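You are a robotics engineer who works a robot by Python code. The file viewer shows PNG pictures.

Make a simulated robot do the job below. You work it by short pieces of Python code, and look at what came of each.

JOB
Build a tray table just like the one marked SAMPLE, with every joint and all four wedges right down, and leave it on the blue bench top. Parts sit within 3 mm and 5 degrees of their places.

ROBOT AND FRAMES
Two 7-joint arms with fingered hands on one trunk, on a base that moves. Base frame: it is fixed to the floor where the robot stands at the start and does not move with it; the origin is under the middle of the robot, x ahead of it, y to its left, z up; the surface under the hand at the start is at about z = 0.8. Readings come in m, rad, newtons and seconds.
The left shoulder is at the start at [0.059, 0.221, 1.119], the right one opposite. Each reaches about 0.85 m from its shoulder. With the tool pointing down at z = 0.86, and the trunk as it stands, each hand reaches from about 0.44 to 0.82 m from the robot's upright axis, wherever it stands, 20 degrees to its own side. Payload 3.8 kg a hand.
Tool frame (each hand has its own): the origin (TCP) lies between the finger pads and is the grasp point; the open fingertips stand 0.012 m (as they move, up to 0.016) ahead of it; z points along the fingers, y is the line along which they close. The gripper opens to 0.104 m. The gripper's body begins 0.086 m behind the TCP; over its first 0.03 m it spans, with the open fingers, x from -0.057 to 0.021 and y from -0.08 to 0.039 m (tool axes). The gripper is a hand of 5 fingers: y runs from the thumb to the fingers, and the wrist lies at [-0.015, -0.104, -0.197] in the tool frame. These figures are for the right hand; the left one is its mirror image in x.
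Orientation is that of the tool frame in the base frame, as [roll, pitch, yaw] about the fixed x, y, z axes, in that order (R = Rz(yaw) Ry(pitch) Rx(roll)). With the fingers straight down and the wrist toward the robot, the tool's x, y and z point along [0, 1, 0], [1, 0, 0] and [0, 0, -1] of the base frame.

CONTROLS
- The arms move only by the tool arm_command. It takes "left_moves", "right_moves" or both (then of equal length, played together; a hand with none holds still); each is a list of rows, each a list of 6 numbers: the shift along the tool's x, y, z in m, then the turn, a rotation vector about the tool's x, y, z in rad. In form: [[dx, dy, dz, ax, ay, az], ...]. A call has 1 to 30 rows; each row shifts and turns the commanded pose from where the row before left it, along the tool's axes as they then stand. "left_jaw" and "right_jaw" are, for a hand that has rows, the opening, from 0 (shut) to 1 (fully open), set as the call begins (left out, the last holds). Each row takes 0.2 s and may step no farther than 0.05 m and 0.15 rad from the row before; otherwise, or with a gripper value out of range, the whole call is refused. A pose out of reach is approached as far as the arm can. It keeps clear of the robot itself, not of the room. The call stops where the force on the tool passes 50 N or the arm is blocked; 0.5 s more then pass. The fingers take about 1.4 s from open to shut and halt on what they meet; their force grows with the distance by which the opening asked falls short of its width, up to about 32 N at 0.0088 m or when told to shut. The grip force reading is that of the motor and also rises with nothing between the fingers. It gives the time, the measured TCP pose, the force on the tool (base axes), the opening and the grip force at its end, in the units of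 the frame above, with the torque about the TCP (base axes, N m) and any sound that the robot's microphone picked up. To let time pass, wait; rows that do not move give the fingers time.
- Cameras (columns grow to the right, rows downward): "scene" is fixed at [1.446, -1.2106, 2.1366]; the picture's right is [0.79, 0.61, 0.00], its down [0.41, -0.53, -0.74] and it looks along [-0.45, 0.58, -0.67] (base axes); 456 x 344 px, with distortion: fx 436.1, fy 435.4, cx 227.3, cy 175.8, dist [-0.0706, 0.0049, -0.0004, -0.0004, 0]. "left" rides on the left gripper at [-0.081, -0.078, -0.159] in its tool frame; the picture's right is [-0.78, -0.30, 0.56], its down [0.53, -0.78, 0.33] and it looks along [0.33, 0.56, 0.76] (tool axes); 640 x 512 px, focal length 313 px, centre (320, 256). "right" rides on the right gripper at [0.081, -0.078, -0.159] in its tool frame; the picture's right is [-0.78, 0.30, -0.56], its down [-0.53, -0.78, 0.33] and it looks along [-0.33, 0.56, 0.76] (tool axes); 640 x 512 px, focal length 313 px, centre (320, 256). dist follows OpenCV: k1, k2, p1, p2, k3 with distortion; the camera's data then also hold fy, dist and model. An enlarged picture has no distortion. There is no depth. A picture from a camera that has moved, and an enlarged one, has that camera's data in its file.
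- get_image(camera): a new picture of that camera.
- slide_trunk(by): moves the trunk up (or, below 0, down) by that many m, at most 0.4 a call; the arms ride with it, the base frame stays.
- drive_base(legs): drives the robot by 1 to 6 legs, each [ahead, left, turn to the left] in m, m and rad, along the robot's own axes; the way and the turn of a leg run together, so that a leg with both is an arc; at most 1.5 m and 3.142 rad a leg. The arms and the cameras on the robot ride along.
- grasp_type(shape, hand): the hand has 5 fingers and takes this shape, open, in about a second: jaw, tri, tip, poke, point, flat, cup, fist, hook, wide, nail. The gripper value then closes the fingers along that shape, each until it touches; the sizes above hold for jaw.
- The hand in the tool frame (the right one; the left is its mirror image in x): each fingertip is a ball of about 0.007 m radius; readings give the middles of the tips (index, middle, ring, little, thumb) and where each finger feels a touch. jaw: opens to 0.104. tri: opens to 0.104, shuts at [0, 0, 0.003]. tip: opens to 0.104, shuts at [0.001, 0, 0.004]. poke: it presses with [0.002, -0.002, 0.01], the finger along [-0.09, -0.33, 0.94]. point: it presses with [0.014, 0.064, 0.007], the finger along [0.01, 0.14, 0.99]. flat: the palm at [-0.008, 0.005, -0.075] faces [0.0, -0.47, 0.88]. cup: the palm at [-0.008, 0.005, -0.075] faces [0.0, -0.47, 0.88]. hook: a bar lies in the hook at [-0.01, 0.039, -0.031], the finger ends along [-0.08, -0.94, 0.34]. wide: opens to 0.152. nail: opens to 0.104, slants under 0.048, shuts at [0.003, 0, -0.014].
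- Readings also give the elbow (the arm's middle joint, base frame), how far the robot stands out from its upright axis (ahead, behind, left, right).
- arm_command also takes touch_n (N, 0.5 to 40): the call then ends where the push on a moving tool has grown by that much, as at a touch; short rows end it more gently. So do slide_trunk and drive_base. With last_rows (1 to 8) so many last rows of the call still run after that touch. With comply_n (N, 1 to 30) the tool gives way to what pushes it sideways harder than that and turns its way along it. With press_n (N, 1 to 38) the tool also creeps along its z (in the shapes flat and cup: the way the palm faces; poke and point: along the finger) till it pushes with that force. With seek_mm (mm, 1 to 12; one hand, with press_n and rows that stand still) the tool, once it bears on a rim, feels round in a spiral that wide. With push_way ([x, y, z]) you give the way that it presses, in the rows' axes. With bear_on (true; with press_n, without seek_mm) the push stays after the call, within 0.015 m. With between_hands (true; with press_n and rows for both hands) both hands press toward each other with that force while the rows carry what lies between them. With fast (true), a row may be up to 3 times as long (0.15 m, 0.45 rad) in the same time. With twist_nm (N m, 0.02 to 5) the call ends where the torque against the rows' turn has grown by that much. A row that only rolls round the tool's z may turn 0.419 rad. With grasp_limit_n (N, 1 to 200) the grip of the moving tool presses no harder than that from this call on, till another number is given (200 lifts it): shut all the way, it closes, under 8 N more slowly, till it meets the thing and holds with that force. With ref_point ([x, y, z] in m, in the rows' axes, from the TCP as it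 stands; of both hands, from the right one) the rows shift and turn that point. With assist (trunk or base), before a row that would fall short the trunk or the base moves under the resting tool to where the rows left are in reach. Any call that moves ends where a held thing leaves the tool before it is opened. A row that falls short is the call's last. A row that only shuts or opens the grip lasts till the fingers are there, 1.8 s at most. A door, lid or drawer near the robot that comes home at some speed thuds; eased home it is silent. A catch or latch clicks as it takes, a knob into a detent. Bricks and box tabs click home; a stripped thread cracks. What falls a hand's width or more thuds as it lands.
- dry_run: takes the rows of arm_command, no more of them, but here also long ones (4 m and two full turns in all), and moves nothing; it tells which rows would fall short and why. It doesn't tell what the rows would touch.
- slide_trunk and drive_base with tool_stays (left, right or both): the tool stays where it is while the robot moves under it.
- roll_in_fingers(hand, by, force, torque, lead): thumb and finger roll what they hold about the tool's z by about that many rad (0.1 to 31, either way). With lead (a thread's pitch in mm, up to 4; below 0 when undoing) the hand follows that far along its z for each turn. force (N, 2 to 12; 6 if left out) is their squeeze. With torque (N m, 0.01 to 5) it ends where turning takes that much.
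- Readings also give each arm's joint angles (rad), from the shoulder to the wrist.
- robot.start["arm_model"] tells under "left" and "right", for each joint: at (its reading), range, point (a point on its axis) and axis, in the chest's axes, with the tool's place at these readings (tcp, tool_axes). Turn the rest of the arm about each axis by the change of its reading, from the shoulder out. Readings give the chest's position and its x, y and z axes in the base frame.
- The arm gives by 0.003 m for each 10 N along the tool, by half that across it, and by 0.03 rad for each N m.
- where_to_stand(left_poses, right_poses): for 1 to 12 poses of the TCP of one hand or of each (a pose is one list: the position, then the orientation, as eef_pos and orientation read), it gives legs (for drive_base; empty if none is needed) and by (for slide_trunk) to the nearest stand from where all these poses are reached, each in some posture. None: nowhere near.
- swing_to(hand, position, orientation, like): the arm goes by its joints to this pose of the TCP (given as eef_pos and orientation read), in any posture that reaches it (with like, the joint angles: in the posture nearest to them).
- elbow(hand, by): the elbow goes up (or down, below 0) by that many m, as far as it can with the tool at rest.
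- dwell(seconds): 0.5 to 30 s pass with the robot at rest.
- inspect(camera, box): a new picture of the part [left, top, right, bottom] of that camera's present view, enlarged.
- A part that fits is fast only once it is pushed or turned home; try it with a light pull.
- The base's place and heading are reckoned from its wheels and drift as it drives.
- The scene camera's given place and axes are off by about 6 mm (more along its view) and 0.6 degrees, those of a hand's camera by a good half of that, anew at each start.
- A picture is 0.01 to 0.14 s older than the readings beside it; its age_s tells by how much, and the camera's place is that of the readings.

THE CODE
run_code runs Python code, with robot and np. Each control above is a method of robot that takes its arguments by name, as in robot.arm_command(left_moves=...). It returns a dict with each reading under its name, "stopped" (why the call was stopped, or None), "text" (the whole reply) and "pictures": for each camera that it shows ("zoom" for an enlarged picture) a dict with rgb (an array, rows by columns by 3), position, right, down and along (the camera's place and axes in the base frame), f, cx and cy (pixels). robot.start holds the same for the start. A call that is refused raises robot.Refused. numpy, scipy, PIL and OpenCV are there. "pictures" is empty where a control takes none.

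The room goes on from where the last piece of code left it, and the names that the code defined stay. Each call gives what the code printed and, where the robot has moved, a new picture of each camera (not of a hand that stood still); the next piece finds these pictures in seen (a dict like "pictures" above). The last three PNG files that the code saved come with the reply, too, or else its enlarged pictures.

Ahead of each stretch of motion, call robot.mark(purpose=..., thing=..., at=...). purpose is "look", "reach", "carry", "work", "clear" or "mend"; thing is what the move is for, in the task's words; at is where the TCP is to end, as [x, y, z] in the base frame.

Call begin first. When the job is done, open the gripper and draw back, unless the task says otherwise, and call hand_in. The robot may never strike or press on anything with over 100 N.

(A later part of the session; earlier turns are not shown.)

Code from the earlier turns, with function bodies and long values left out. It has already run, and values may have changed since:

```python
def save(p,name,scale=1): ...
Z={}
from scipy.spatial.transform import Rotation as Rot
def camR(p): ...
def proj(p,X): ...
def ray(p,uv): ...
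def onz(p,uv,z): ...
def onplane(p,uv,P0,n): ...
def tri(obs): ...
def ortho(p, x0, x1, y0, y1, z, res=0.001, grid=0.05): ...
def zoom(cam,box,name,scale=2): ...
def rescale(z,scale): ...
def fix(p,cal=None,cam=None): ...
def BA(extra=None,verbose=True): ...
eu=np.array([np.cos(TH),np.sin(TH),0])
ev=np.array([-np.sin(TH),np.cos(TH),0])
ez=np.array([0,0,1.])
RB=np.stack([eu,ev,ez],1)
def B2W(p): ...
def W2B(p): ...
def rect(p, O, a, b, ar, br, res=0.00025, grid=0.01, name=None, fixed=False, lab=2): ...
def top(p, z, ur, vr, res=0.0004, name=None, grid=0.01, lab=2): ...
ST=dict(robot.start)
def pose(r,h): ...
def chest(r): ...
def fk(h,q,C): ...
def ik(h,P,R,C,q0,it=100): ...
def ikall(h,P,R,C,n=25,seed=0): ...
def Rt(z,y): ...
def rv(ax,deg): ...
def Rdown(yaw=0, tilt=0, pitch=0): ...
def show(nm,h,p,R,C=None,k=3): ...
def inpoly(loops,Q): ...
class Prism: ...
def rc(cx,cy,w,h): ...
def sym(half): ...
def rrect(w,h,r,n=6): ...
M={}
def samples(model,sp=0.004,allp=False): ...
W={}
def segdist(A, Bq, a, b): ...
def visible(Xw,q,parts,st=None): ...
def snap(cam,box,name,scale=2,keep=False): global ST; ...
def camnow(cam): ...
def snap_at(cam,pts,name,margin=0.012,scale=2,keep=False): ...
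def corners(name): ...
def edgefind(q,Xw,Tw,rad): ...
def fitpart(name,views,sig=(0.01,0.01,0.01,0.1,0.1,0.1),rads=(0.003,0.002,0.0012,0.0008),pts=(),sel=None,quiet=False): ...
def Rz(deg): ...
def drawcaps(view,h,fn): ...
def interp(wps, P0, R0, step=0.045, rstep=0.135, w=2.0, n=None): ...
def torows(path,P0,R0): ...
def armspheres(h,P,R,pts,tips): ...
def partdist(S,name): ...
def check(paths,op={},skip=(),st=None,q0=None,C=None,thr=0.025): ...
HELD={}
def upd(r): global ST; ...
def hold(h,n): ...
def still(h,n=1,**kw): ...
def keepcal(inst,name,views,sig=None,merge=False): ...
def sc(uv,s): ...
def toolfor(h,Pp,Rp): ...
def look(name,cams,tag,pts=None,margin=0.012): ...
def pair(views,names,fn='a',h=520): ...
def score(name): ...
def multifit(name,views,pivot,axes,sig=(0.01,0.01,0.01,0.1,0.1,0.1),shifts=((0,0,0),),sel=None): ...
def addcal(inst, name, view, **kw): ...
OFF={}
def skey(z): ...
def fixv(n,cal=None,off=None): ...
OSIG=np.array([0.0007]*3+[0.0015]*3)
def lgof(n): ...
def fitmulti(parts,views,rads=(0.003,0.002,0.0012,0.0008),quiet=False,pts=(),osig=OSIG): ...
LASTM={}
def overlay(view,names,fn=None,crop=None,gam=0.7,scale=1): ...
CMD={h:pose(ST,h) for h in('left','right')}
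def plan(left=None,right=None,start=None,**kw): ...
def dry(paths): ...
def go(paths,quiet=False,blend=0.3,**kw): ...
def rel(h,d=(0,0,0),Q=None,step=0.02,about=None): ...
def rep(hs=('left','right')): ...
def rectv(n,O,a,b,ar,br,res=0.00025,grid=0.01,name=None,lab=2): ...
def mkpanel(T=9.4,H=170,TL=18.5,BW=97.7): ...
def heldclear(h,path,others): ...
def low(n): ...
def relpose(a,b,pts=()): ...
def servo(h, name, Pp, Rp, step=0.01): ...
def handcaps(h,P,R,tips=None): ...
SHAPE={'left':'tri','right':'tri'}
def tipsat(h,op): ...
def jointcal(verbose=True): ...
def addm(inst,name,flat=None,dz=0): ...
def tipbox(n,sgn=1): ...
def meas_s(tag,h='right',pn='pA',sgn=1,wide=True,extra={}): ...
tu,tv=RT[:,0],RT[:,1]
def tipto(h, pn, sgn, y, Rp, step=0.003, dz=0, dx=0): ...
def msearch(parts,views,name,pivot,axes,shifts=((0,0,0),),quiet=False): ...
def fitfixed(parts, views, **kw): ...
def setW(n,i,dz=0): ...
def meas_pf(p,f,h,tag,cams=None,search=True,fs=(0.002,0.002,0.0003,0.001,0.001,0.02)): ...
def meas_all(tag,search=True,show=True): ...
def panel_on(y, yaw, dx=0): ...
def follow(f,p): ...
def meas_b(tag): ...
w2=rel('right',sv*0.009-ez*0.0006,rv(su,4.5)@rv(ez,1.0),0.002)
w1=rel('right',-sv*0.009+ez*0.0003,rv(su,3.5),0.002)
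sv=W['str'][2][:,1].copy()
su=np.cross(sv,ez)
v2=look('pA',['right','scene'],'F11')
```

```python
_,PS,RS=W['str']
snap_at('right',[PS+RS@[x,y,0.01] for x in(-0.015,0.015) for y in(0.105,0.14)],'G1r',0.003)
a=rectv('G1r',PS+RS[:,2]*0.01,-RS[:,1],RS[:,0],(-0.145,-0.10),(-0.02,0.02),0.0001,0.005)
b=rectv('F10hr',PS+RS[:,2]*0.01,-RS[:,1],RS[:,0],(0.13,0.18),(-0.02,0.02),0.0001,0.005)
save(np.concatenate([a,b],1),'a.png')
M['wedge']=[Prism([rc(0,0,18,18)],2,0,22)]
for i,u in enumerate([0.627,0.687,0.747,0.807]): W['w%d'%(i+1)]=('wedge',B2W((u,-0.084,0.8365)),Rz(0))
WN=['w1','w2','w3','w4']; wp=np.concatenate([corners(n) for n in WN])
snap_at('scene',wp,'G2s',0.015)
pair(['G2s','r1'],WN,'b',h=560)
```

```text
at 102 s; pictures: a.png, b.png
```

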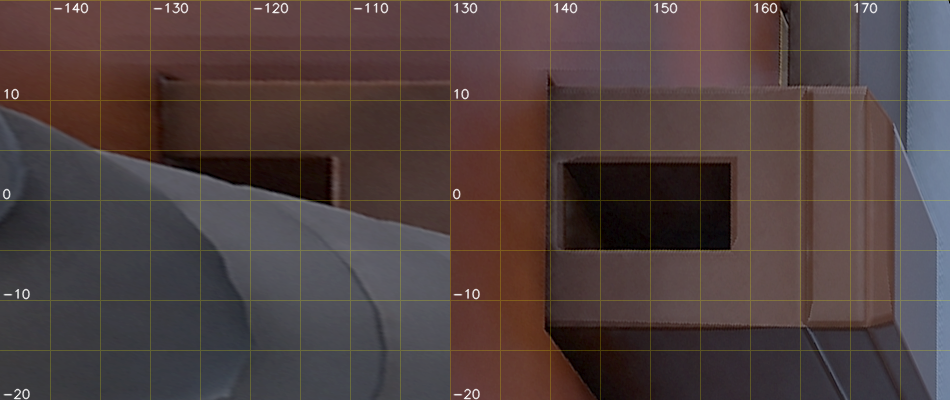

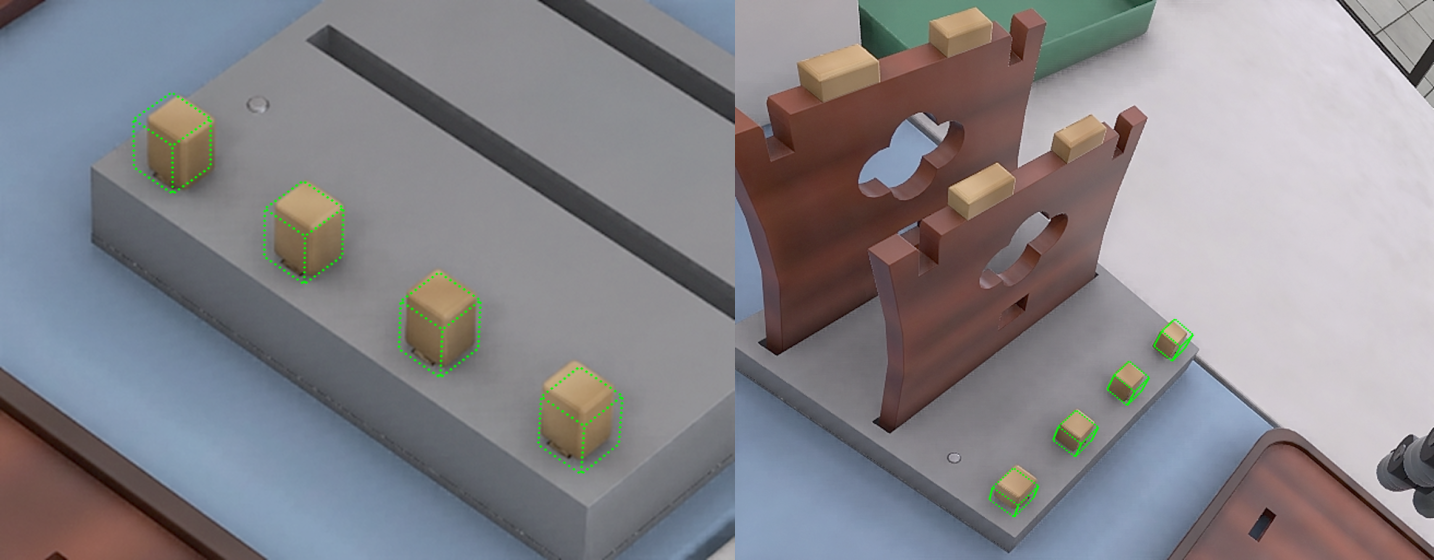

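```python
M['wedge']=[Prism([rc(0,0,15.6,15.6)],2,0,21.6)]
M['str']=[Prism([rc(0,0,23.6,344)]+[rc(0,y,9,17) for y in(-149,-121,121,149)],2,-10,10)]+[Prism([rc(0,y,19.6,2.3)],2,-7.8,7.8,False) for y in(-173.15,173.15)]
for i,u in enumerate([0.6285,0.687,0.7455,0.804]): W['w%d'%(i+1)]=('wedge',B2W((u,-0.083,0.8365)),Rz(0))
for n in WN: fitfixed({n:(0.002,0.002,0.001,0.005,0.005,0.02)},['G2s','r1','l4'],rads=(0.002,0.001),quiet=True); print(n,W2B(W[n][1]),np.round(np.degrees(Rot.from_matrix(RB.T@W[n][2]).as_euler('xyz')),2))
pair(['G2s','l4'],WN,'b',h=450)
HELD.pop('right'); SHAPE['right']='tip'
def tipsat(h,op):
    if SHAPE[h]=='jaw':
        o=np.array([[0.006,0.059,0.003],[-0.011,0.059,0.004],[-0.028,0.06,0],[-0.043,0.057,-0.019],[0,-0.06,0.002]]); s=np.array([[0.006,0.007,0.004],[-0.011,0.007,0.004],[-0.027,0.008,0],[-0.042,0.01,-0.012],[0,-0.008,0.003]])
    else:
        o=np.array([[0.009,0.059,0.004],[-0.009,0.059,0.004],[-0.024,-0.007,-0.052],[-0.037,-0.009,-0.058],[0,-0.059,0.002]]); s=o.copy(); s[[0,1,4],1]=[0.007,0.007,-0.008]
        if SHAPE[h]=='tip': o[0,0]=s[0,0]=0.001; o[1]=s[1]=[-0.008,-0.007,-0.05]
    t=s+(o-s)*op; t[:,0]*=1 if h=='right' else -1; return t
CMD['right']=pose(ST,'right'); P,R=CMD['right']
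WT=25; Rg=Rdown(0,WT); Pg=W['w4'][1]+ez*0.0165-ev*0.0005
pa=plan(right=[(P+ez*0.05,R,0.025),(B2W((0.62,-0.03,1.0)),Rdown(35,10)),(Pg+ez*0.035,Rg),(Pg,Rg,0.02)])
q=check(pa,{'right':0.3},thr=0.04); dry(pa)
_,PS,RS=W['str']; Rp=Rdown(-3.4,WT); Pp=PS+RS@[0,-0.1495,0.01+0.0165]
pb=plan(right=[(Pg+ez*0.05,Rg,0.02),(Pp+ez*0.045-tv*0.03,Rp),(Pp+ez*0.03,Rp,0.02),(Pp,Rp,0.02)],start={'right':(Pg,Rg)}); q=check(pb,{'right':0.12},q0=q,thr=0.04,skip=WN)
```

```text
w1 [ 0.6296 -0.0827  0.8376] [0.06 0.05 0.6 ]
w2 [ 0.6876 -0.0825  0.8378] [ 0.07 -0.01 -0.15]
w3 [ 0.746  -0.0825  0.8374] [ 0.02 -0.01 -1.12]
w4 [ 0.804  -0.0823  0.8372] [-0.03 -0.   -0.65]
rows 19 ikerr {'right': np.float64(0.0002)} margin {'right': 0.21} {'right': [1.48, 0.12, -0.47, 0.25, 0.85, -0.84, 0.11]}
  close: {('right', 'rack'): (0.004, 'i', 18), ('right', 'pB'): (0.006, 'th', 0), ('right', 'w3'): (0.016, 'th', 18), ('right', 'w4'): (0.006, 'th', 17)}
DRY every row is in reach
rows 17 ikerr {'right': np.float64(0.0002)} margin {'right': 0.17} {'right': [0.73, 0.36, -0.88, 2.28, 0.23, -1.7, 1.4]}
  close: {('right', 'bench'): (0.037, 'elbow', 16), ('right', 'rack'): (0.009, 'i', 0), ('right', 'pB'): (-0.001, 'i', 16), ('right', 'str'): (0.005, 'i', 16)}
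at 102 s; pictures: scene, b.png
```

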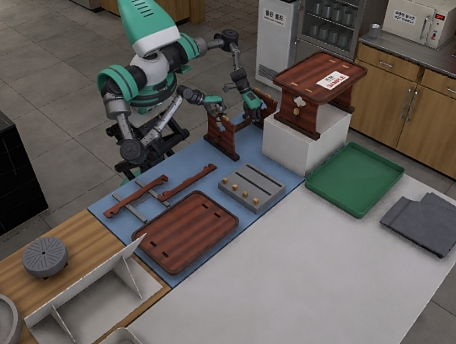

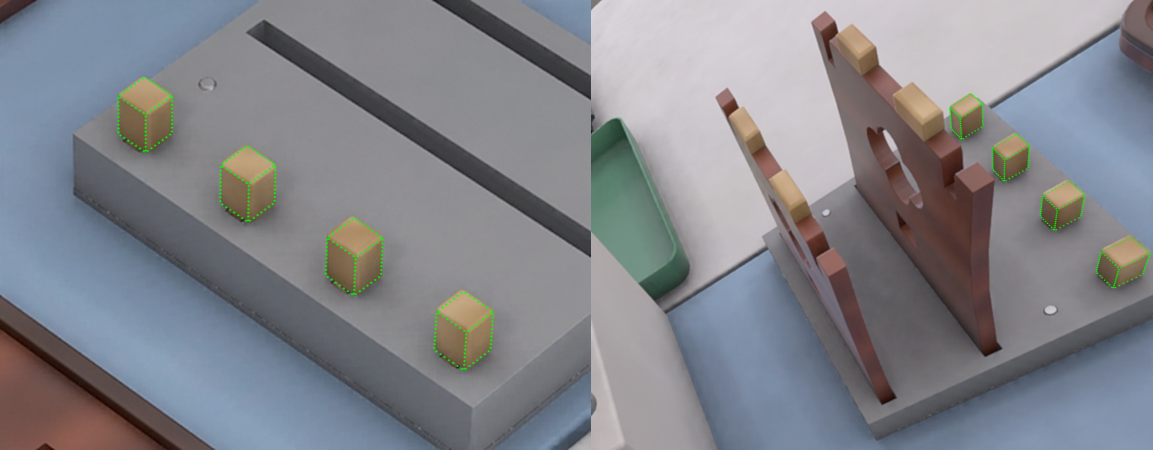

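```python
Pg=W['w4'][1]+ez*0.016-ev*0.0033
robot.mark(purpose='clear',thing='second side panel',at=(P+ez*0.05).tolist())
still('right',1,right_jaw=0.35); CMD['right']=pose(ST,'right'); P,R=CMD['right']
robot.mark(purpose='reach',thing='wedge',at=Pg.tolist())
pa=plan(right=[(P+ez*0.05,R,0.025),(B2W((0.62,-0.03,1.0)),Rdown(35,10)),(Pg+ez*0.038,Rg)])
go(pa)
r=robot.grasp_type(shape='tip',hand='right'); upd(r); print(ST['right_fingertips'])
v1=look('w4',['right','scene'],'G3',np.concatenate([corners(n) for n in WN[1:]]),0.01)
fitmulti({n:(0.0005,)*3+(0.005,0.005,0.02) for n in WN[1:]},v1)
vs=look('str',['left','scene'],'G4a')+look('pB',['scene'],'G4b')
fitmulti({'str':(0.002,0.001,0.002)+(0.01,)*3,'pB':(0.003,0.003,0.001,0.02,0.01,0.03),'f2':(0.003,0.003,0.0003,0.002,0.002,0.03)},vs,osig=OSIG*0.6); relpose('str','pB'); hold('left','str')
pair([v1[0],vs[2]],WN+['str','pB','f2'],h=450)
```

```text
right B [0.4231 0.0992 0.979 ] F [-1.1 -0.5  0.6] T [0.02 0.03 0.  ] op 0.0378 grip 0.0 q [ 1.02  0.48 -0.83  2.26  0.87 -1.34 -0.24]
t 104.0 stopped None ['left_touch: [[-0.01, 0.0124, 0.0042], [0.008, 0.0142, 0.0026], -, -, [0.0, -0.0108, 0.0032]]']
right B [ 0.8032 -0.0864  0.8941] F [-0.1  0.2  0.6] T [-0.01  0.01  0.01] op 0.0377 grip 0.1 q [ 1.46  0.17 -0.47  0.43  0.81 -0.96  0.21]
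t 108.1 stopped None ['left_touch: [[-0.0093, 0.0134, 0.0034], [0.0091, 0.0139, 0.0024], -, -, [0.0004, -0.0105, 0.0036]]']
  err right [-0.7 -0.8  2.9] mm [ 0.1  -0.03 -0.03] deg
[[0.0005, 0.0575, 0.0019], [-0.0086, -0.0041, -0.043], [-0.0251, -0.0069, -0.0552], [-0.0361, -0.0073, -0.0625], [0.0004, -0.0596, 0.0017]]
w2 B [ 0.6876 -0.0827  0.8377] rpy [ 0.08 -0.01 -0.26] [('G3s', 8, 0.24)]
w3 B [ 0.746  -0.0825  0.8374] rpy [ 0.02 -0.01 -1.12] []
w4 B [ 0.8042 -0.0823  0.837 ] rpy [-0.01  0.02 -0.74] [('G3r', 30, 0.15), ('G3s', 27, 0.31)]
  off {('right', 109.0): [-0.0, -0.1, 0.1, 0.1, 0.0, -0.0]}
str B [0.4351 0.2328 0.8727] rpy [ 0.14  0.15 -3.26] [('G4al', 118, 0.11), ('G4as', 139, 0.17), ('G4bs', 124, 0.2)]
pB B [0.4271 0.0996 0.8228] rpy [ 0.07  0.01 -5.18] [('G4al', 33, 0.09), ('G4as', 267, 0.16), ('G4bs', 379, 0.14)]
f2 B [0.4261 0.0996 0.8231] rpy [-0.07 -0.03 -5.36] [('G4al', 53, 0.14), ('G4as', 38, 0.06), ('G4bs', 121, 0.11)]
  off {('left', 109.0): [-0.7, 0.4, 0.2, -0.4, -1.0, 0.1]}
str in pB [ -4.1  133.51  49.75] rpy [0.07 0.14 1.91] []
at 109 s; pictures: scene, right, a.png
```

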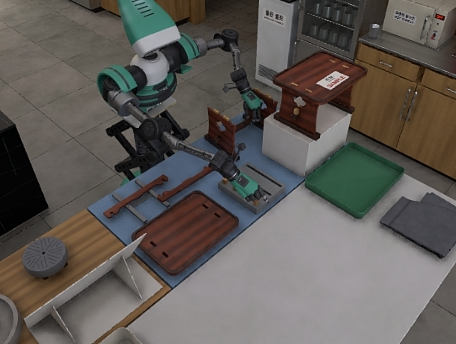

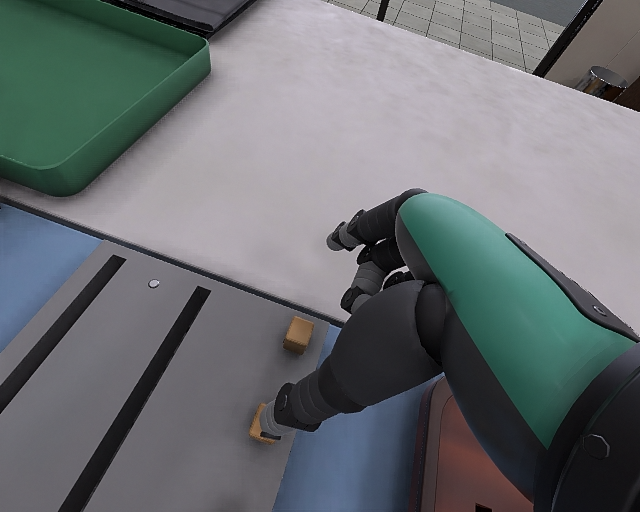

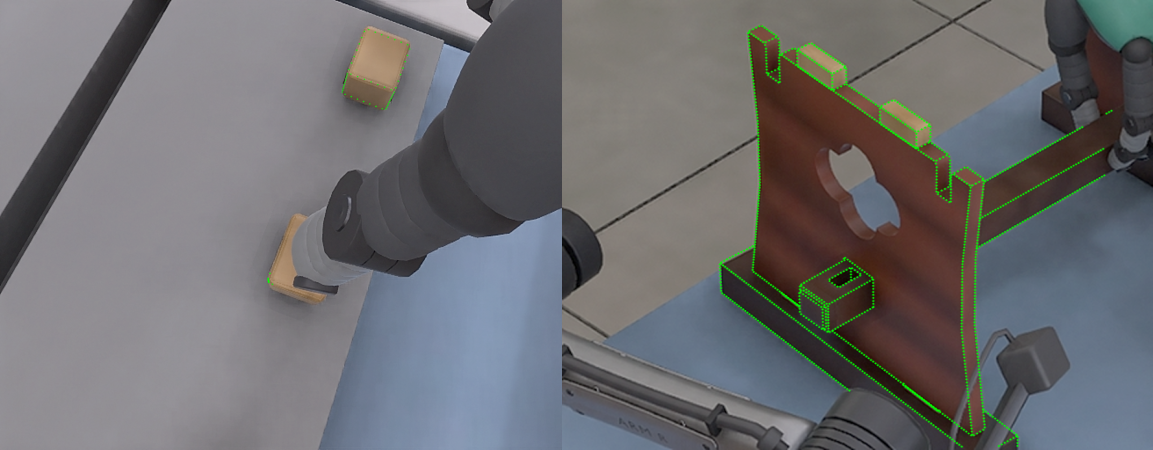

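```python
CMD['right']=pose(ST,'right')
go(plan(right=[(Pg+ez*0.02,Rg,0.005),(Pg,Rg,0.008)],w=1.5),right_jaw=0.3)
print(ST['right_fingertips'])
v1=look('w4',['right','scene'],'G5',corners('w4'),0.025); fitmulti({'w4':(0.0005,)*3+(0.005,0.005,0.02)},v1)
P,R=pose(ST,'right'); print('TCP in wedge',(P-W['w4'][1])@W['w4'][2]); pair(v1,['w4'],h=400)
```

```text
right B [ 0.8024 -0.0846  0.8537] F [ 0.2 -1.1 -0.5] T [0.   0.   0.02] op 0.0308 grip 0.0 q [ 1.48  0.11 -0.39  0.22  0.79 -0.83  0.08]
t 111.3 stopped None ['left_touch: [[-0.0072, 0.0127, 0.0029], [0.0095, 0.0134, 0.0023], -, -, [0.0006, -0.0103, 0.0039]]']
  err right [-1.5  1.   0.5] mm [-0.02 -0.08 -0.06] deg
[[0.0007, 0.0221, 0.0039], [-0.0086, -0.0028, -0.0473], [-0.0251, -0.0069, -0.0552], [-0.0357, -0.0096, -0.0618], [0.0002, -0.0235, 0.0032]]
w4 B [ 0.8043 -0.0825  0.8371] rpy [-0.01  0.03 -0.6 ] [('G5r', 18, 0.13)]
  off {('right', 111.3): [-0.3, 0.1, -0.0, -0.0, -0.3, 0.1]}
TCP in wedge [-0.0018 -0.0022  0.0166]
at 111 s; pictures: scene, right, a.png
```

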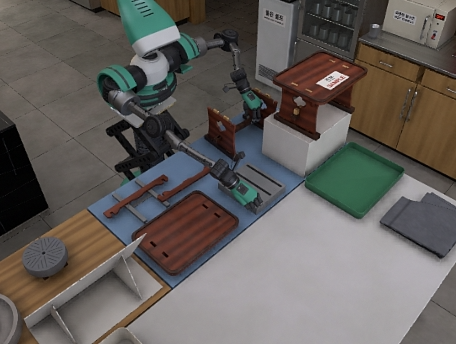

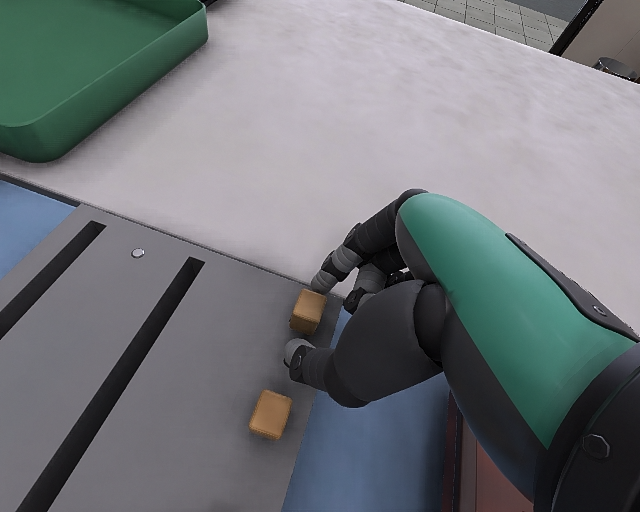

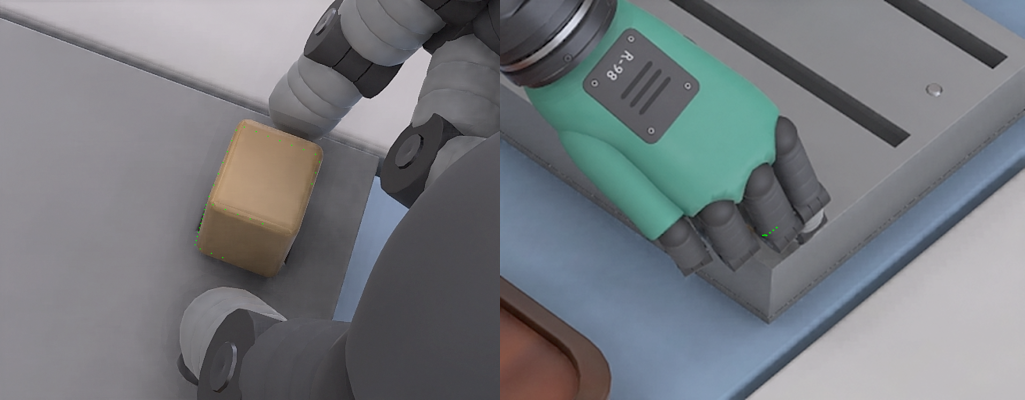

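```python
go(plan(right=[rel('right',eu*0.0012-ev*0.0008)],w=0.01),quiet=True)
still('right',1,right_jaw=0.0,grasp_limit_n=14); print(ST['right_fingertips'])
hold('right','w4'); print(HELD['right'][1])
robot.mark(purpose='carry',thing='wedge',at=Pp.tolist())
go(plan(right=[rel('right',ez*0.042,step=0.008)],w=1.5)); print(ST['right_fingertips'])
def wbox(n): _,P,R=W[n]; return np.array([P+R@[x,y,z] for x in(-0.01,0.01) for y in(-0.01,0.01) for z in(-0.03,0.024)])
v1=look('w4',['right','scene'],'G6',wbox('w4'),0.008); 
for v in v1: Z[v]['st0']=Z[v]['st']
pair(v1,[],'a',h=560); snap('right',[0,0,640,512],'G7r',2); drawcaps('G7r','right','b')
```

```text
right B [ 0.8037 -0.0873  0.8515] F [ 2.8 -1.7 -0.4] T [-0.01  0.01 -0.07] op 0.01 grip 13.9 q [ 1.48  0.11 -0.39  0.22  0.79 -0.83  0.08]
t 113.5 stopped None ['left_touch: [[-0.0085, 0.0129, 0.0037], [0.009, 0.0133, 0.0031], -, -, [0.0009, -0.0104, 0.0032]]', 'right_touch: [[0.0029, 0.009, 0.0059], -, -, -, [0.0014, -0.0085, 0.0031]]']
[[0.0032, 0.0128, 0.0052], [-0.0095, -0.0031, -0.052], [-0.0254, -0.0068, -0.0602], [-0.035, -0.008, -0.0659], [0.0009, -0.0141, 0.0031]]
[-0.0017  0.0005  0.0151]
right B [ 0.8056 -0.0858  0.8925] F [-0.5 -0.2 -0.5] T [-0.01 -0.03 -0.01] op 0.0099 grip 13.7 q [ 1.48  0.17 -0.51  0.38  0.85 -0.94  0.2 ]
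t 115.4 stopped None ['left_touch: [[-0.0075, 0.0125, 0.0037], [0.009, 0.0143, 0.0034], -, -, [0.0017, -0.0111, 0.0029]]', 'right_touch: [[0.0033, 0.0087, 0.0053], -, -, -, [0.0017, -0.0088, 0.003]]']
  err right [ 2.1  1.2 -1.1] mm [-0.12  0.04 -0.11] deg
[[0.0045, 0.0135, 0.0049], [-0.0086, -0.0018, -0.0595], [-0.025, -0.0037, -0.0655], [-0.0367, -0.0061, -0.0713], [0.0012, -0.013, 0.0025]]
at 115 s; pictures: scene, right, a.png, b.png
```

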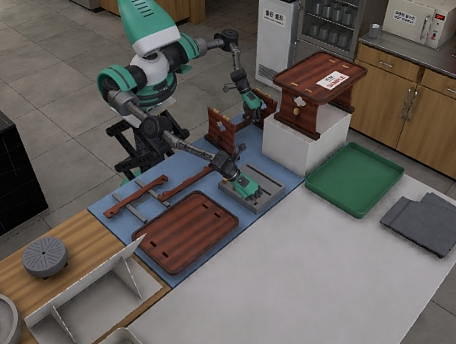

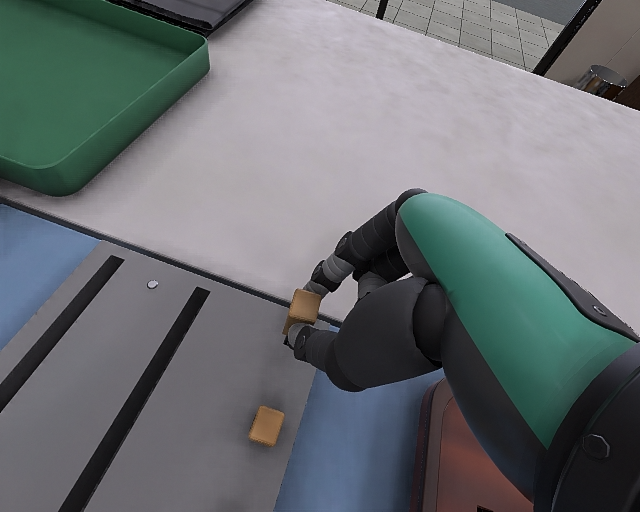

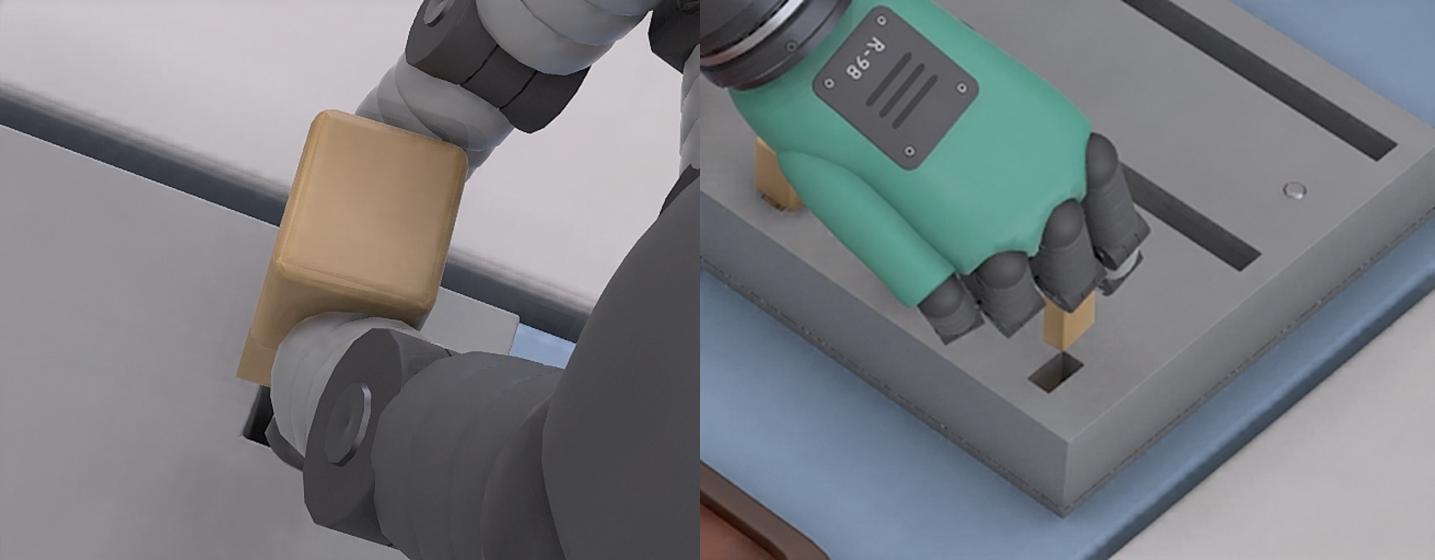

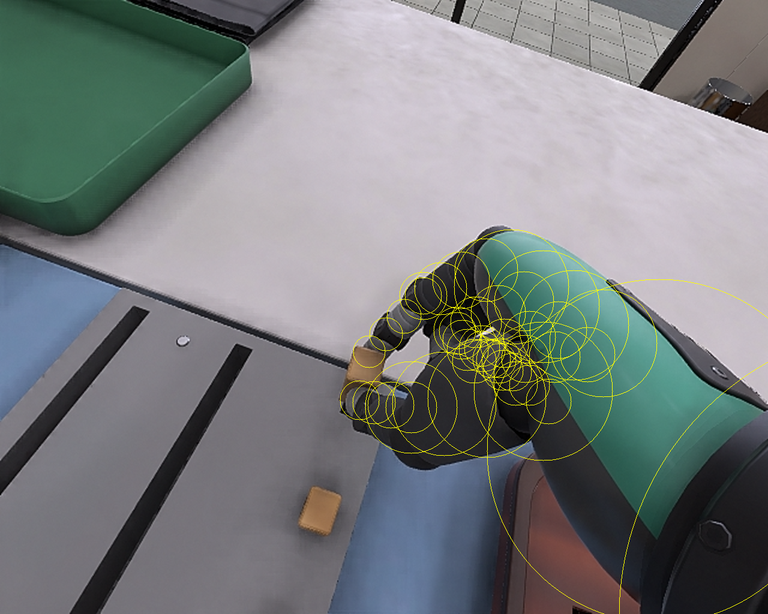

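```python
OCC={'m':0.002,'skip':0.0}
def visible(Xw,q,parts,st=None):
    C=q['position']; vis=((Xw-C)@q['along'])>0.03
    uv=proj(q,Xw); hh,ww=q['rgb'].shape[:2]; vis&=(uv[:,0]>4)&(uv[:,0]<ww-5)&(uv[:,1]>4)&(uv[:,1]<hh-5)
    for mk,P,R in parts:
        for pr in M[mk]:
            i=np.where(vis)[0]
            if len(i): vis[i[pr.hits((Xw[i]-P)@R,(C-P)@R)]]=False
    if st is not None:
        D=C-Xw; X0=Xw+D/np.linalg.norm(D,axis=1)[:,None]*OCC['skip']
        for h in('left','right'):
            P,R=pose(st,h); caps=handcaps(h,P,R,st[h+'_fingertips'])
            caps.append((caps[0][1],np.array(st[h+'_elbow']),0.03))
            for k,(a,b,r) in enumerate(caps):
                if k==2 and q['cam']==h: continue
                vis&=segdist(X0,np.tile(C,(len(Xw),1)),a,b)>r+OCC['m']
    return vis
OCC.update(m=-0.001,skip=0.004)
_s=samples
def samples(model,sp=0.004,allp=False):
    if model is M['wedge'] and not allp: sp=0.0015
    return _s(model,sp,allp)
M['wedge']=[Prism([rc(0,0,15.6,15.6)],2,0.3,21.3)]
fitfixed({'w4':(0.0007,0.001,0.0007,0.03,0.03,0.1)},['G6r'],rads=(0.0015,0.001,0.0006))
_,P,R=W['w4']; q=fixv('G6s'); s2=560/694
for uv in [(1045,342),(1063,351),(1094,324)]:
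    uv=sc((uv[0]-700,uv[1]),s2); print([np.round((onplane(q,uv,P+R[:,0]*x,R[:,0])-P)@R*1000,1).tolist() for x in(-0.004,0.004)])
print(np.round((onplane(fixv('G6r'),sc((236,378),560/1024),P-R[:,0]*0.004,R[:,0])-P)@R*1000,1))
print([W2B(onz(q,sc((u-700,v),s2),0.8365)) for u,v in[(1028,378),(1048,393),(1084,366),(1064,351)]])
pair(['G6r'],['w4'],h=450)
```

```text
w4 B [ 0.8059 -0.0808  0.878 ] rpy [-0.05 -0.38  3.81] [('G6r', 35, 0.09)]
  off {('right', 115.4): [0.0, -0.0, 0.0, 0.0, 0.0, -0.0]}
[[-4.0, -5.5, -26.2], [4.0, -16.7, -11.8]]
[[-4.0, 4.6, -38.4], [4.0, -6.8, -23.9]]
[[-4.0, 20.8, -38.9], [4.0, 9.2, -24.4]]
[ -4.    8.4 -25.5]
[array([ 0.7998, -0.0907,  0.8365]), array([ 0.8087, -0.0911,  0.8365]), array([ 0.8091, -0.0744,  0.8365]), array([ 0.8002, -0.074 ,  0.8365])]
at 115 s; pictures: a.png
```

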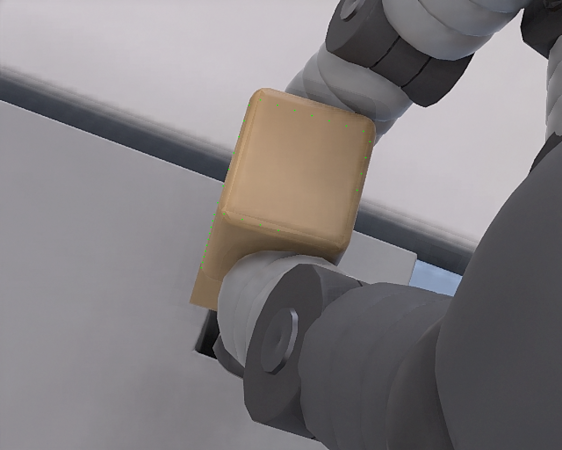

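```python
def oct(w,c): h=w/2; return [(h-c,-h),(h,-h+c),(h,h-c),(h-c,h),(-h+c,h),(-h,h-c),(-h,-h+c),(-h+c,-h)]
M['wedge']=[Prism([rc(0,0,15.5,15.5)],2,0.3,21.6),Prism([rc(0,0,8,15.6)],2,-25,0)]
fitfixed({'w4':(0.001,0.001,0.001,0.05,0.05,0.1)},['G6r','G6s'],rads=(0.002,0.0012,0.0007)); hold('right','w4')
pair(['G6r','G6s'],['w4'],'b',h=400)
def slotpose(k): _,PS,RS=W['str']; return PS+RS@[0,[-0.149,-0.121,0.121,0.149][k],0.01],Rz(np.degrees(Rot.from_matrix(RB.T@RS).as_euler('xyz'))[2])
SP,SR=slotpose(0); CMD['right']=pose(ST,'right')
Pt,Rt_=toolfor('right',SP+ez*0.030-SR[:,1]*0.001,SR)
pa=plan(right=[(B2W((0.70,-0.06,0.94)),Rt_),(Pt+ez*0.015-tv*0.035+tu*0.03,Rt_),(Pt-tv*0.008,Rt_,0.012),(Pt,Rt_,0.005)])
check(pa,skip=WN,thr=0.04); heldclear('right',pa['right'],['rack','pB','str','w3']); dry(pa);
```

```text
w4 B [ 0.8067 -0.0804  0.8789] rpy [0.96 1.71 4.18] [('G6r', 51, 0.07), ('G6s', 47, 0.17)]
  off {('right', 115.4): [-0.0, 0.0, 0.0, -0.0, -0.0, 0.0]}
rows 16 ikerr {'right': np.float64(0.0002)} margin {'right': 0.18} {'right': [0.83, 0.34, -0.91, 2.31, 0.21, -1.82, 1.48]}
  close: {('right', 'pB'): (0.002, 'i', 15), ('right', 'str'): (0.032, 'th', 15)}
  held: {'rack': (0.02, 0), 'pB': (0.003, 15), 'str': (0.005, 15), 'w3': (0.016, 1)}
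DRY every row is in reach
at 115 s; pictures: scene, b.png
```

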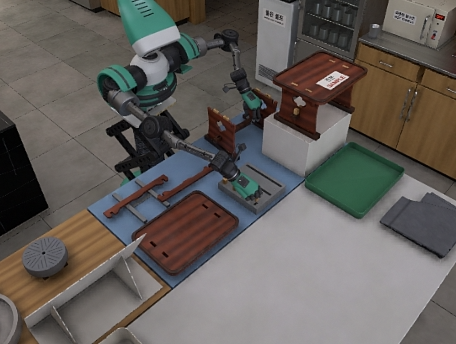

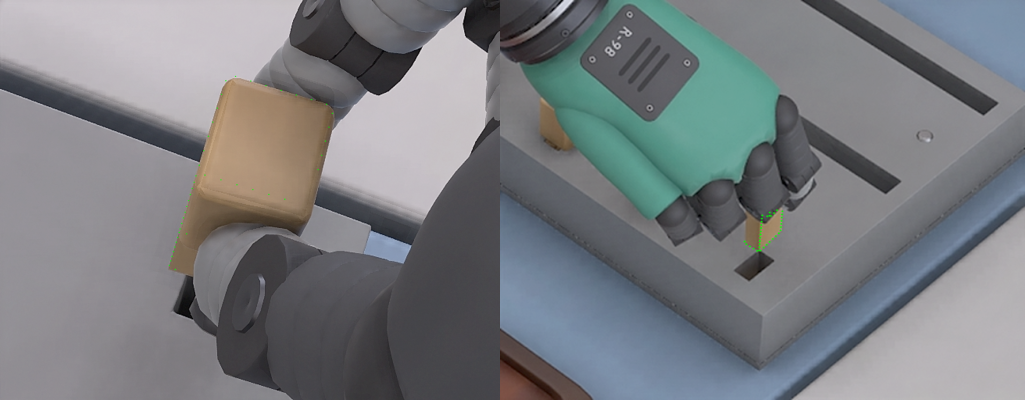

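```python
Pt,Rt_=toolfor('right',SP+ez*0.032-SR[:,1]*0.005,SR)
pa=plan(right=[(B2W((0.70,-0.06,0.94)),Rt_),(Pt+ez*0.015-tv*0.035+tu*0.03,Rt_),(Pt-tv*0.006,Rt_,0.015),(Pt,Rt_,0.005)])
go(pa); print(ST['right_elbow'])
def meas_w(h,wn,k,tag,cams=None,show=True,search=True):
    SP,SR=slotpose(k); box=np.r_[wbox(wn),[SP+SR@[x,y,0] for x in(-0.014,0.014) for y in(-0.022,0.022)]]; pn='pB' if k<2 else 'pA'
    cams=cams or [h,'scene']
    v=look(wn,cams,tag+'a',box,0.004); v2=look(pn,cams,tag+'b')
    fitmulti({'str':(0.001,0.001,0.0005,0.005,0.01,0.005),pn:(0.001,0.001,0.0005,0.01,0.003,0.02)},v+v2,rads=(0.003,0.002,0.001,0.0007),quiet=True)
    mk,P0,R0=W[wn]; best=None; WS=(0.002,0.002,0.002,0.06,0.06,0.1)
    for sh in ([np.zeros(3)]+[s*0.0015*a for a in(eu,ev,ez) for s in(1,-1)] if search else [np.zeros(3)]):
        W[wn]=(mk,P0+sh,R0); s=fitfixed({wn:WS},v,rads=(0.002,0.0012,0.0007),quiet=True)
        if best is None or s>best[0]: best=(s,W[wn])
    W[wn]=best[1]; fitfixed({wn:WS},v,rads=(0.0007,),quiet=True)
    SP,SR=slotpose(k); _,P,R=W[wn]
    print('score',round(best[0]),[(d[0],len(d[1])) for d in LASTM[wn]],'tip in slot',np.round(SR.T@(P-R[:,2]*0.025-SP)*1000,1),'head',np.round(SR.T@(P-SP)*1000,1),'rpy',np.round(np.degrees(Rot.from_matrix(SR.T@R).as_euler('xyz')),1))
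    _,PS,RS=W['str']; print('  panel at',np.round(RS.T@(W[pn][1]+W[pn][2]@[0,0,0.06]-PS)*1000,1),np.round(np.degrees(Rot.from_matrix(RS.T@W[pn][2]).as_euler('xyz')),1),'str',W2B(PS),{k_:np.round(o*1000,1).tolist() for k_,o in OFF.items() if k_[1]==ST['time']})
    for hh,(n,_,_2) in list(HELD.items()): hold(hh,n)
    if show: pair(v,[wn,'str',pn],h=440)
    return v
v=meas_w('right','w4',0,'H1')
```

```text
right B [0.4227 0.0747 0.9323] F [-0.1  0.7 -0.1] T [-0.    0.03  0.  ] op 0.01 grip 14.3 q [ 0.82  0.34 -0.88  2.33  0.23 -1.84  1.46]
t 118.7 stopped None ['left_touch: [[-0.0079, 0.0131, 0.0029], [0.0085, 0.0142, 0.0026], -, -, [0.001, -0.011, 0.0033]]', 'right_touch: [[0.0045, 0.009, 0.0047], -, -, -, [0.0042, -0.0096, 0.0032]]']
  err right [-1.8 -0.2  3.7] mm [0.04 0.52 0.32] deg
[0.2446, -0.2986, 0.9027]
score 78 [('H1ar', 38), ('H1as', 100)] tip in slot [-0.6 -3.7  9.7] head [-1.8 -2.5 34.7] rpy [-2.7 -2.9 -3.6]
  panel at [  -1.2 -132.7    9.1] [-0.1  0.2 -1.7] str [0.4356 0.2318 0.8737] {('right', 118.7): [-0.3, 0.9, -0.1, -1.2, -0.7, 0.4]}
at 119 s; pictures: scene, right, a.png
```

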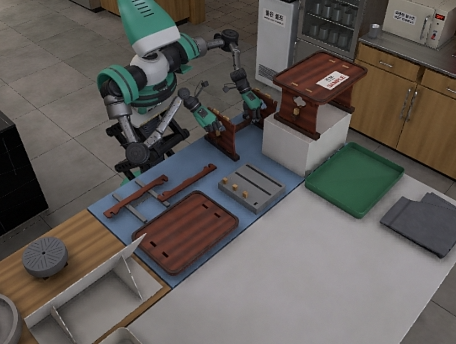

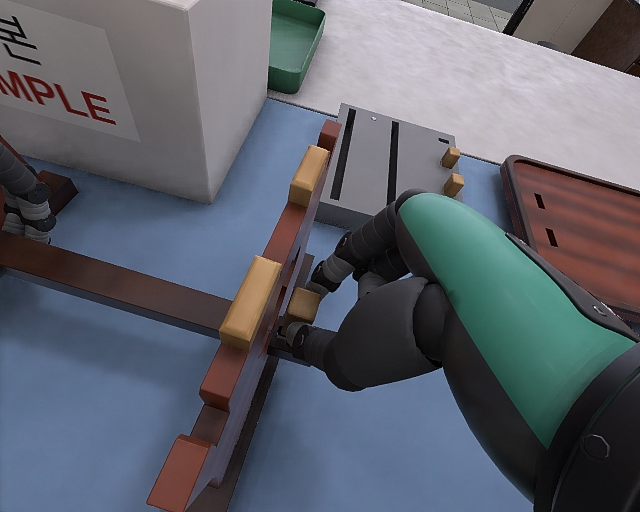

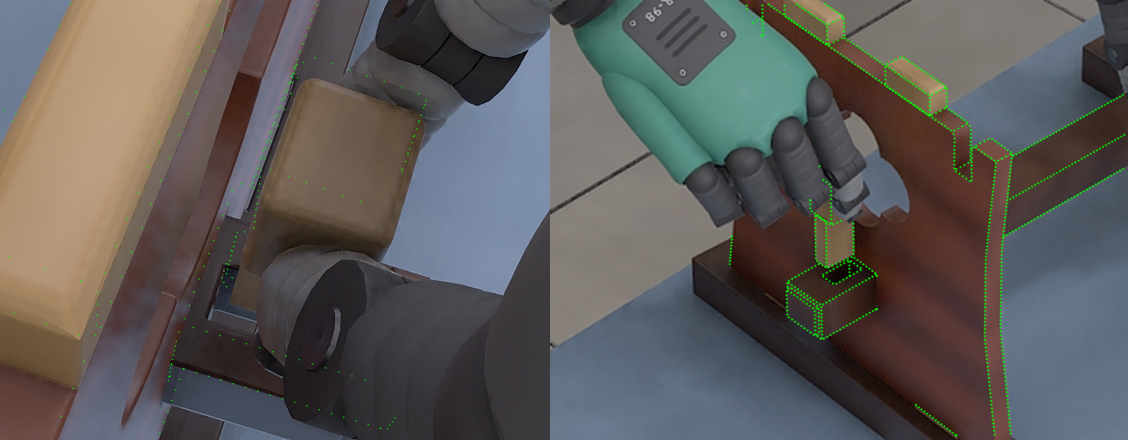

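```python
P,R=pose(Z['G6r']['st'],'right')
WH0=None
W['w4']=('wedge',B2W((0.8067,-0.0804,0.8789)),RB@Rot.from_euler('xyz',[0.96,1.71,4.18],degrees=True).as_matrix())
HELD['right']=('w4',R.T@(W['w4'][1]-P),R.T@W['w4'][2]); upd(ST)
SP,SR=slotpose(0)
snap_at('scene',[SP+SR@[x,y,z] for x in(-0.012,0.012) for y in(-0.02,0.012) for z in(-0.005,0.03)],'H2s',0.0,scale=2)
z=Z['H2s']; u=proj(fixv('H2s'),SP+ez*0.008).astype(int); box=(u[0]-130,u[1]-130,u[0]+130,u[1]+130); print(box)
def cropv(n,box,s,new):
    z=dict(Z[n]); z.pop('lg',None); z['rgb']=z['rgb'][box[1]:box[3],box[0]:box[2]].copy(); z['cx']-=box[0]; z['cy']-=box[1]; Z[new]=rescale(z,s); return new
cropv('H2s',box,2.4,'H2sc'); cropv('H1ar',(330,160,1050,900),624/740,'H1rc')
a=overlay('H1rc',['w4','str'],gam=0.55); b=overlay('H2sc',['w4','str'],gam=0.55); print(a.shape,b.shape)
save(np.concatenate([a[:624],b[:624]],1),'a.png')
```

```text
(np.int64(346), np.int64(230), np.int64(606), np.int64(490))
(624, 607, 3) (624, 624, 3)
at 119 s; pictures: a.png
```

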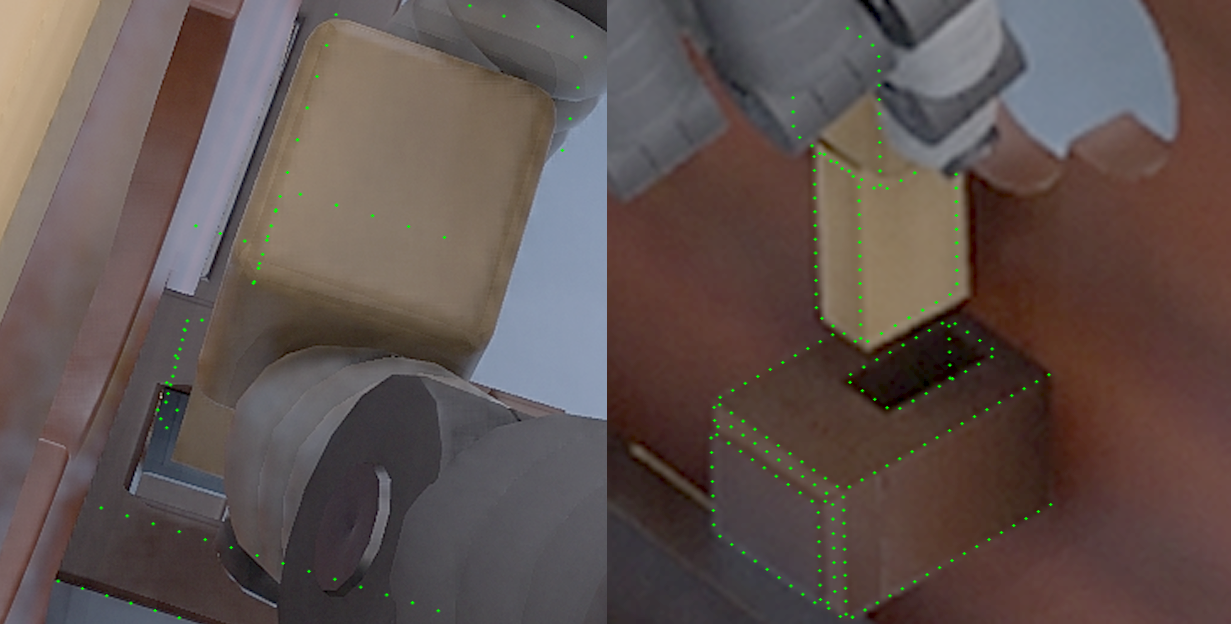

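```python
for n in('G6r','H1ar','H1br'):
    z=Z[n]; P,R=pose(z['st'],'right'); print(n,R.T@(z['position']-P),R.T@z['along'],R.T@z['right'],z['f'],z['cx'],z['cy'],z['age_s'],z['rgb'].shape)
    q=fix(z); print('   wedge top centre at',proj(q,P+R@(HELD['right'][1]+HELD['right'][2]@[0,0,0.0216])))
print(HELD['right'][1],np.degrees(Rot.from_matrix(HELD['right'][2]).as_euler('xyz')))
snap('right',[200,200,420,376],'H3r',1.6); OFF.pop(('right',118.7)); overlay('H3r',['w4','str','pB'],'a',gam=0.55);
```

```text
G6r [ 0.081  -0.0772 -0.1599] [-0.3341  0.5543  0.7624] [-0.7761  0.2973 -0.5561] 3364.4 839.5 -149.1 0.095 (1024, 1280, 3)
   wedge top centre at [684.694  354.2174]
H1ar [ 0.0808 -0.0795 -0.1584] [-0.3338  0.5557  0.7614] [-0.7778  0.294  -0.5556] 3511.8 977.3 -166.7 0.098 (1024, 1280, 3)
   wedge top centre at [841.8022 316.7486]
H1br [ 0.0808 -0.0795 -0.1584] [-0.3338  0.5557  0.7614] [-0.7778  0.294  -0.5556] 777.4 795.9 390.7 0.098 (1024, 1280, 3)
   wedge top centre at [765.9051 497.72  ]
[-0.0009  0.0011  0.0146] [156.1264  -3.4229  86.7504]
at 119 s; pictures: a.png
```

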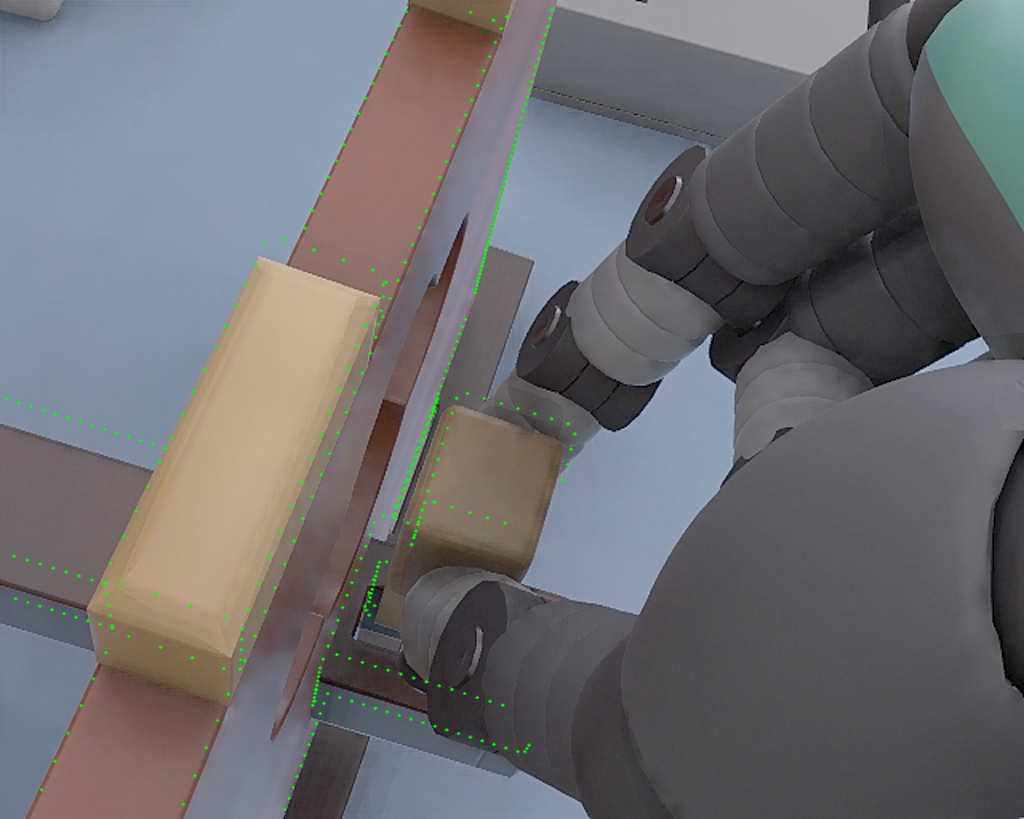

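```python
r=robot.get_image(camera='right'); print(r.keys()); print(r['text'][:600])
p=r['pictures']['right']; print(p['position'],p['along'],Z['H1ar']['position'],Z['H1ar']['along'],Z['H3r']['position'])
print(ST['right_eef_pos'],ST['right_orientation'],ST['time'])
print(seen['right']['position'],seen['right']['along'])
P,R=pose(ST,'right'); print(P+R@[0.081,-0.078,-0.159])
```

```text
dict_keys(['stopped', 'text', 'taken', 'pictures'])
taken
[0.3495 0.0552 1.108 ] [ 0.5591 -0.131  -0.8186] [0.3495 0.0552 1.108 ] [ 0.5591 -0.131  -0.8186] [0.3495 0.0552 1.108 ]
[0.4284, 0.0264, 0.9323] [3.117, -0.419, 1.342] 118.7
[0.3495 0.0552 1.108 ] [ 0.5591 -0.131  -0.8186]
[0.3509 0.0548 1.1087]
at 119 s; pictures: none, as the robot has not moved
```

```python
snap('right',[0,0,640,512],'H4r',2)
W['rack']=('rack',B2W((0.7165,-0.0072,0.8365)),Rz(0.15)); W['top']=('top',B2W((0.6975,-0.369,0.832)),Rz(0.1))
overlay('H4r',['rack','w3','w2','top','pB','str','f2','f1','pA'],'a',gam=0.6);
```

```text
at 119 s; pictures: a.png
```

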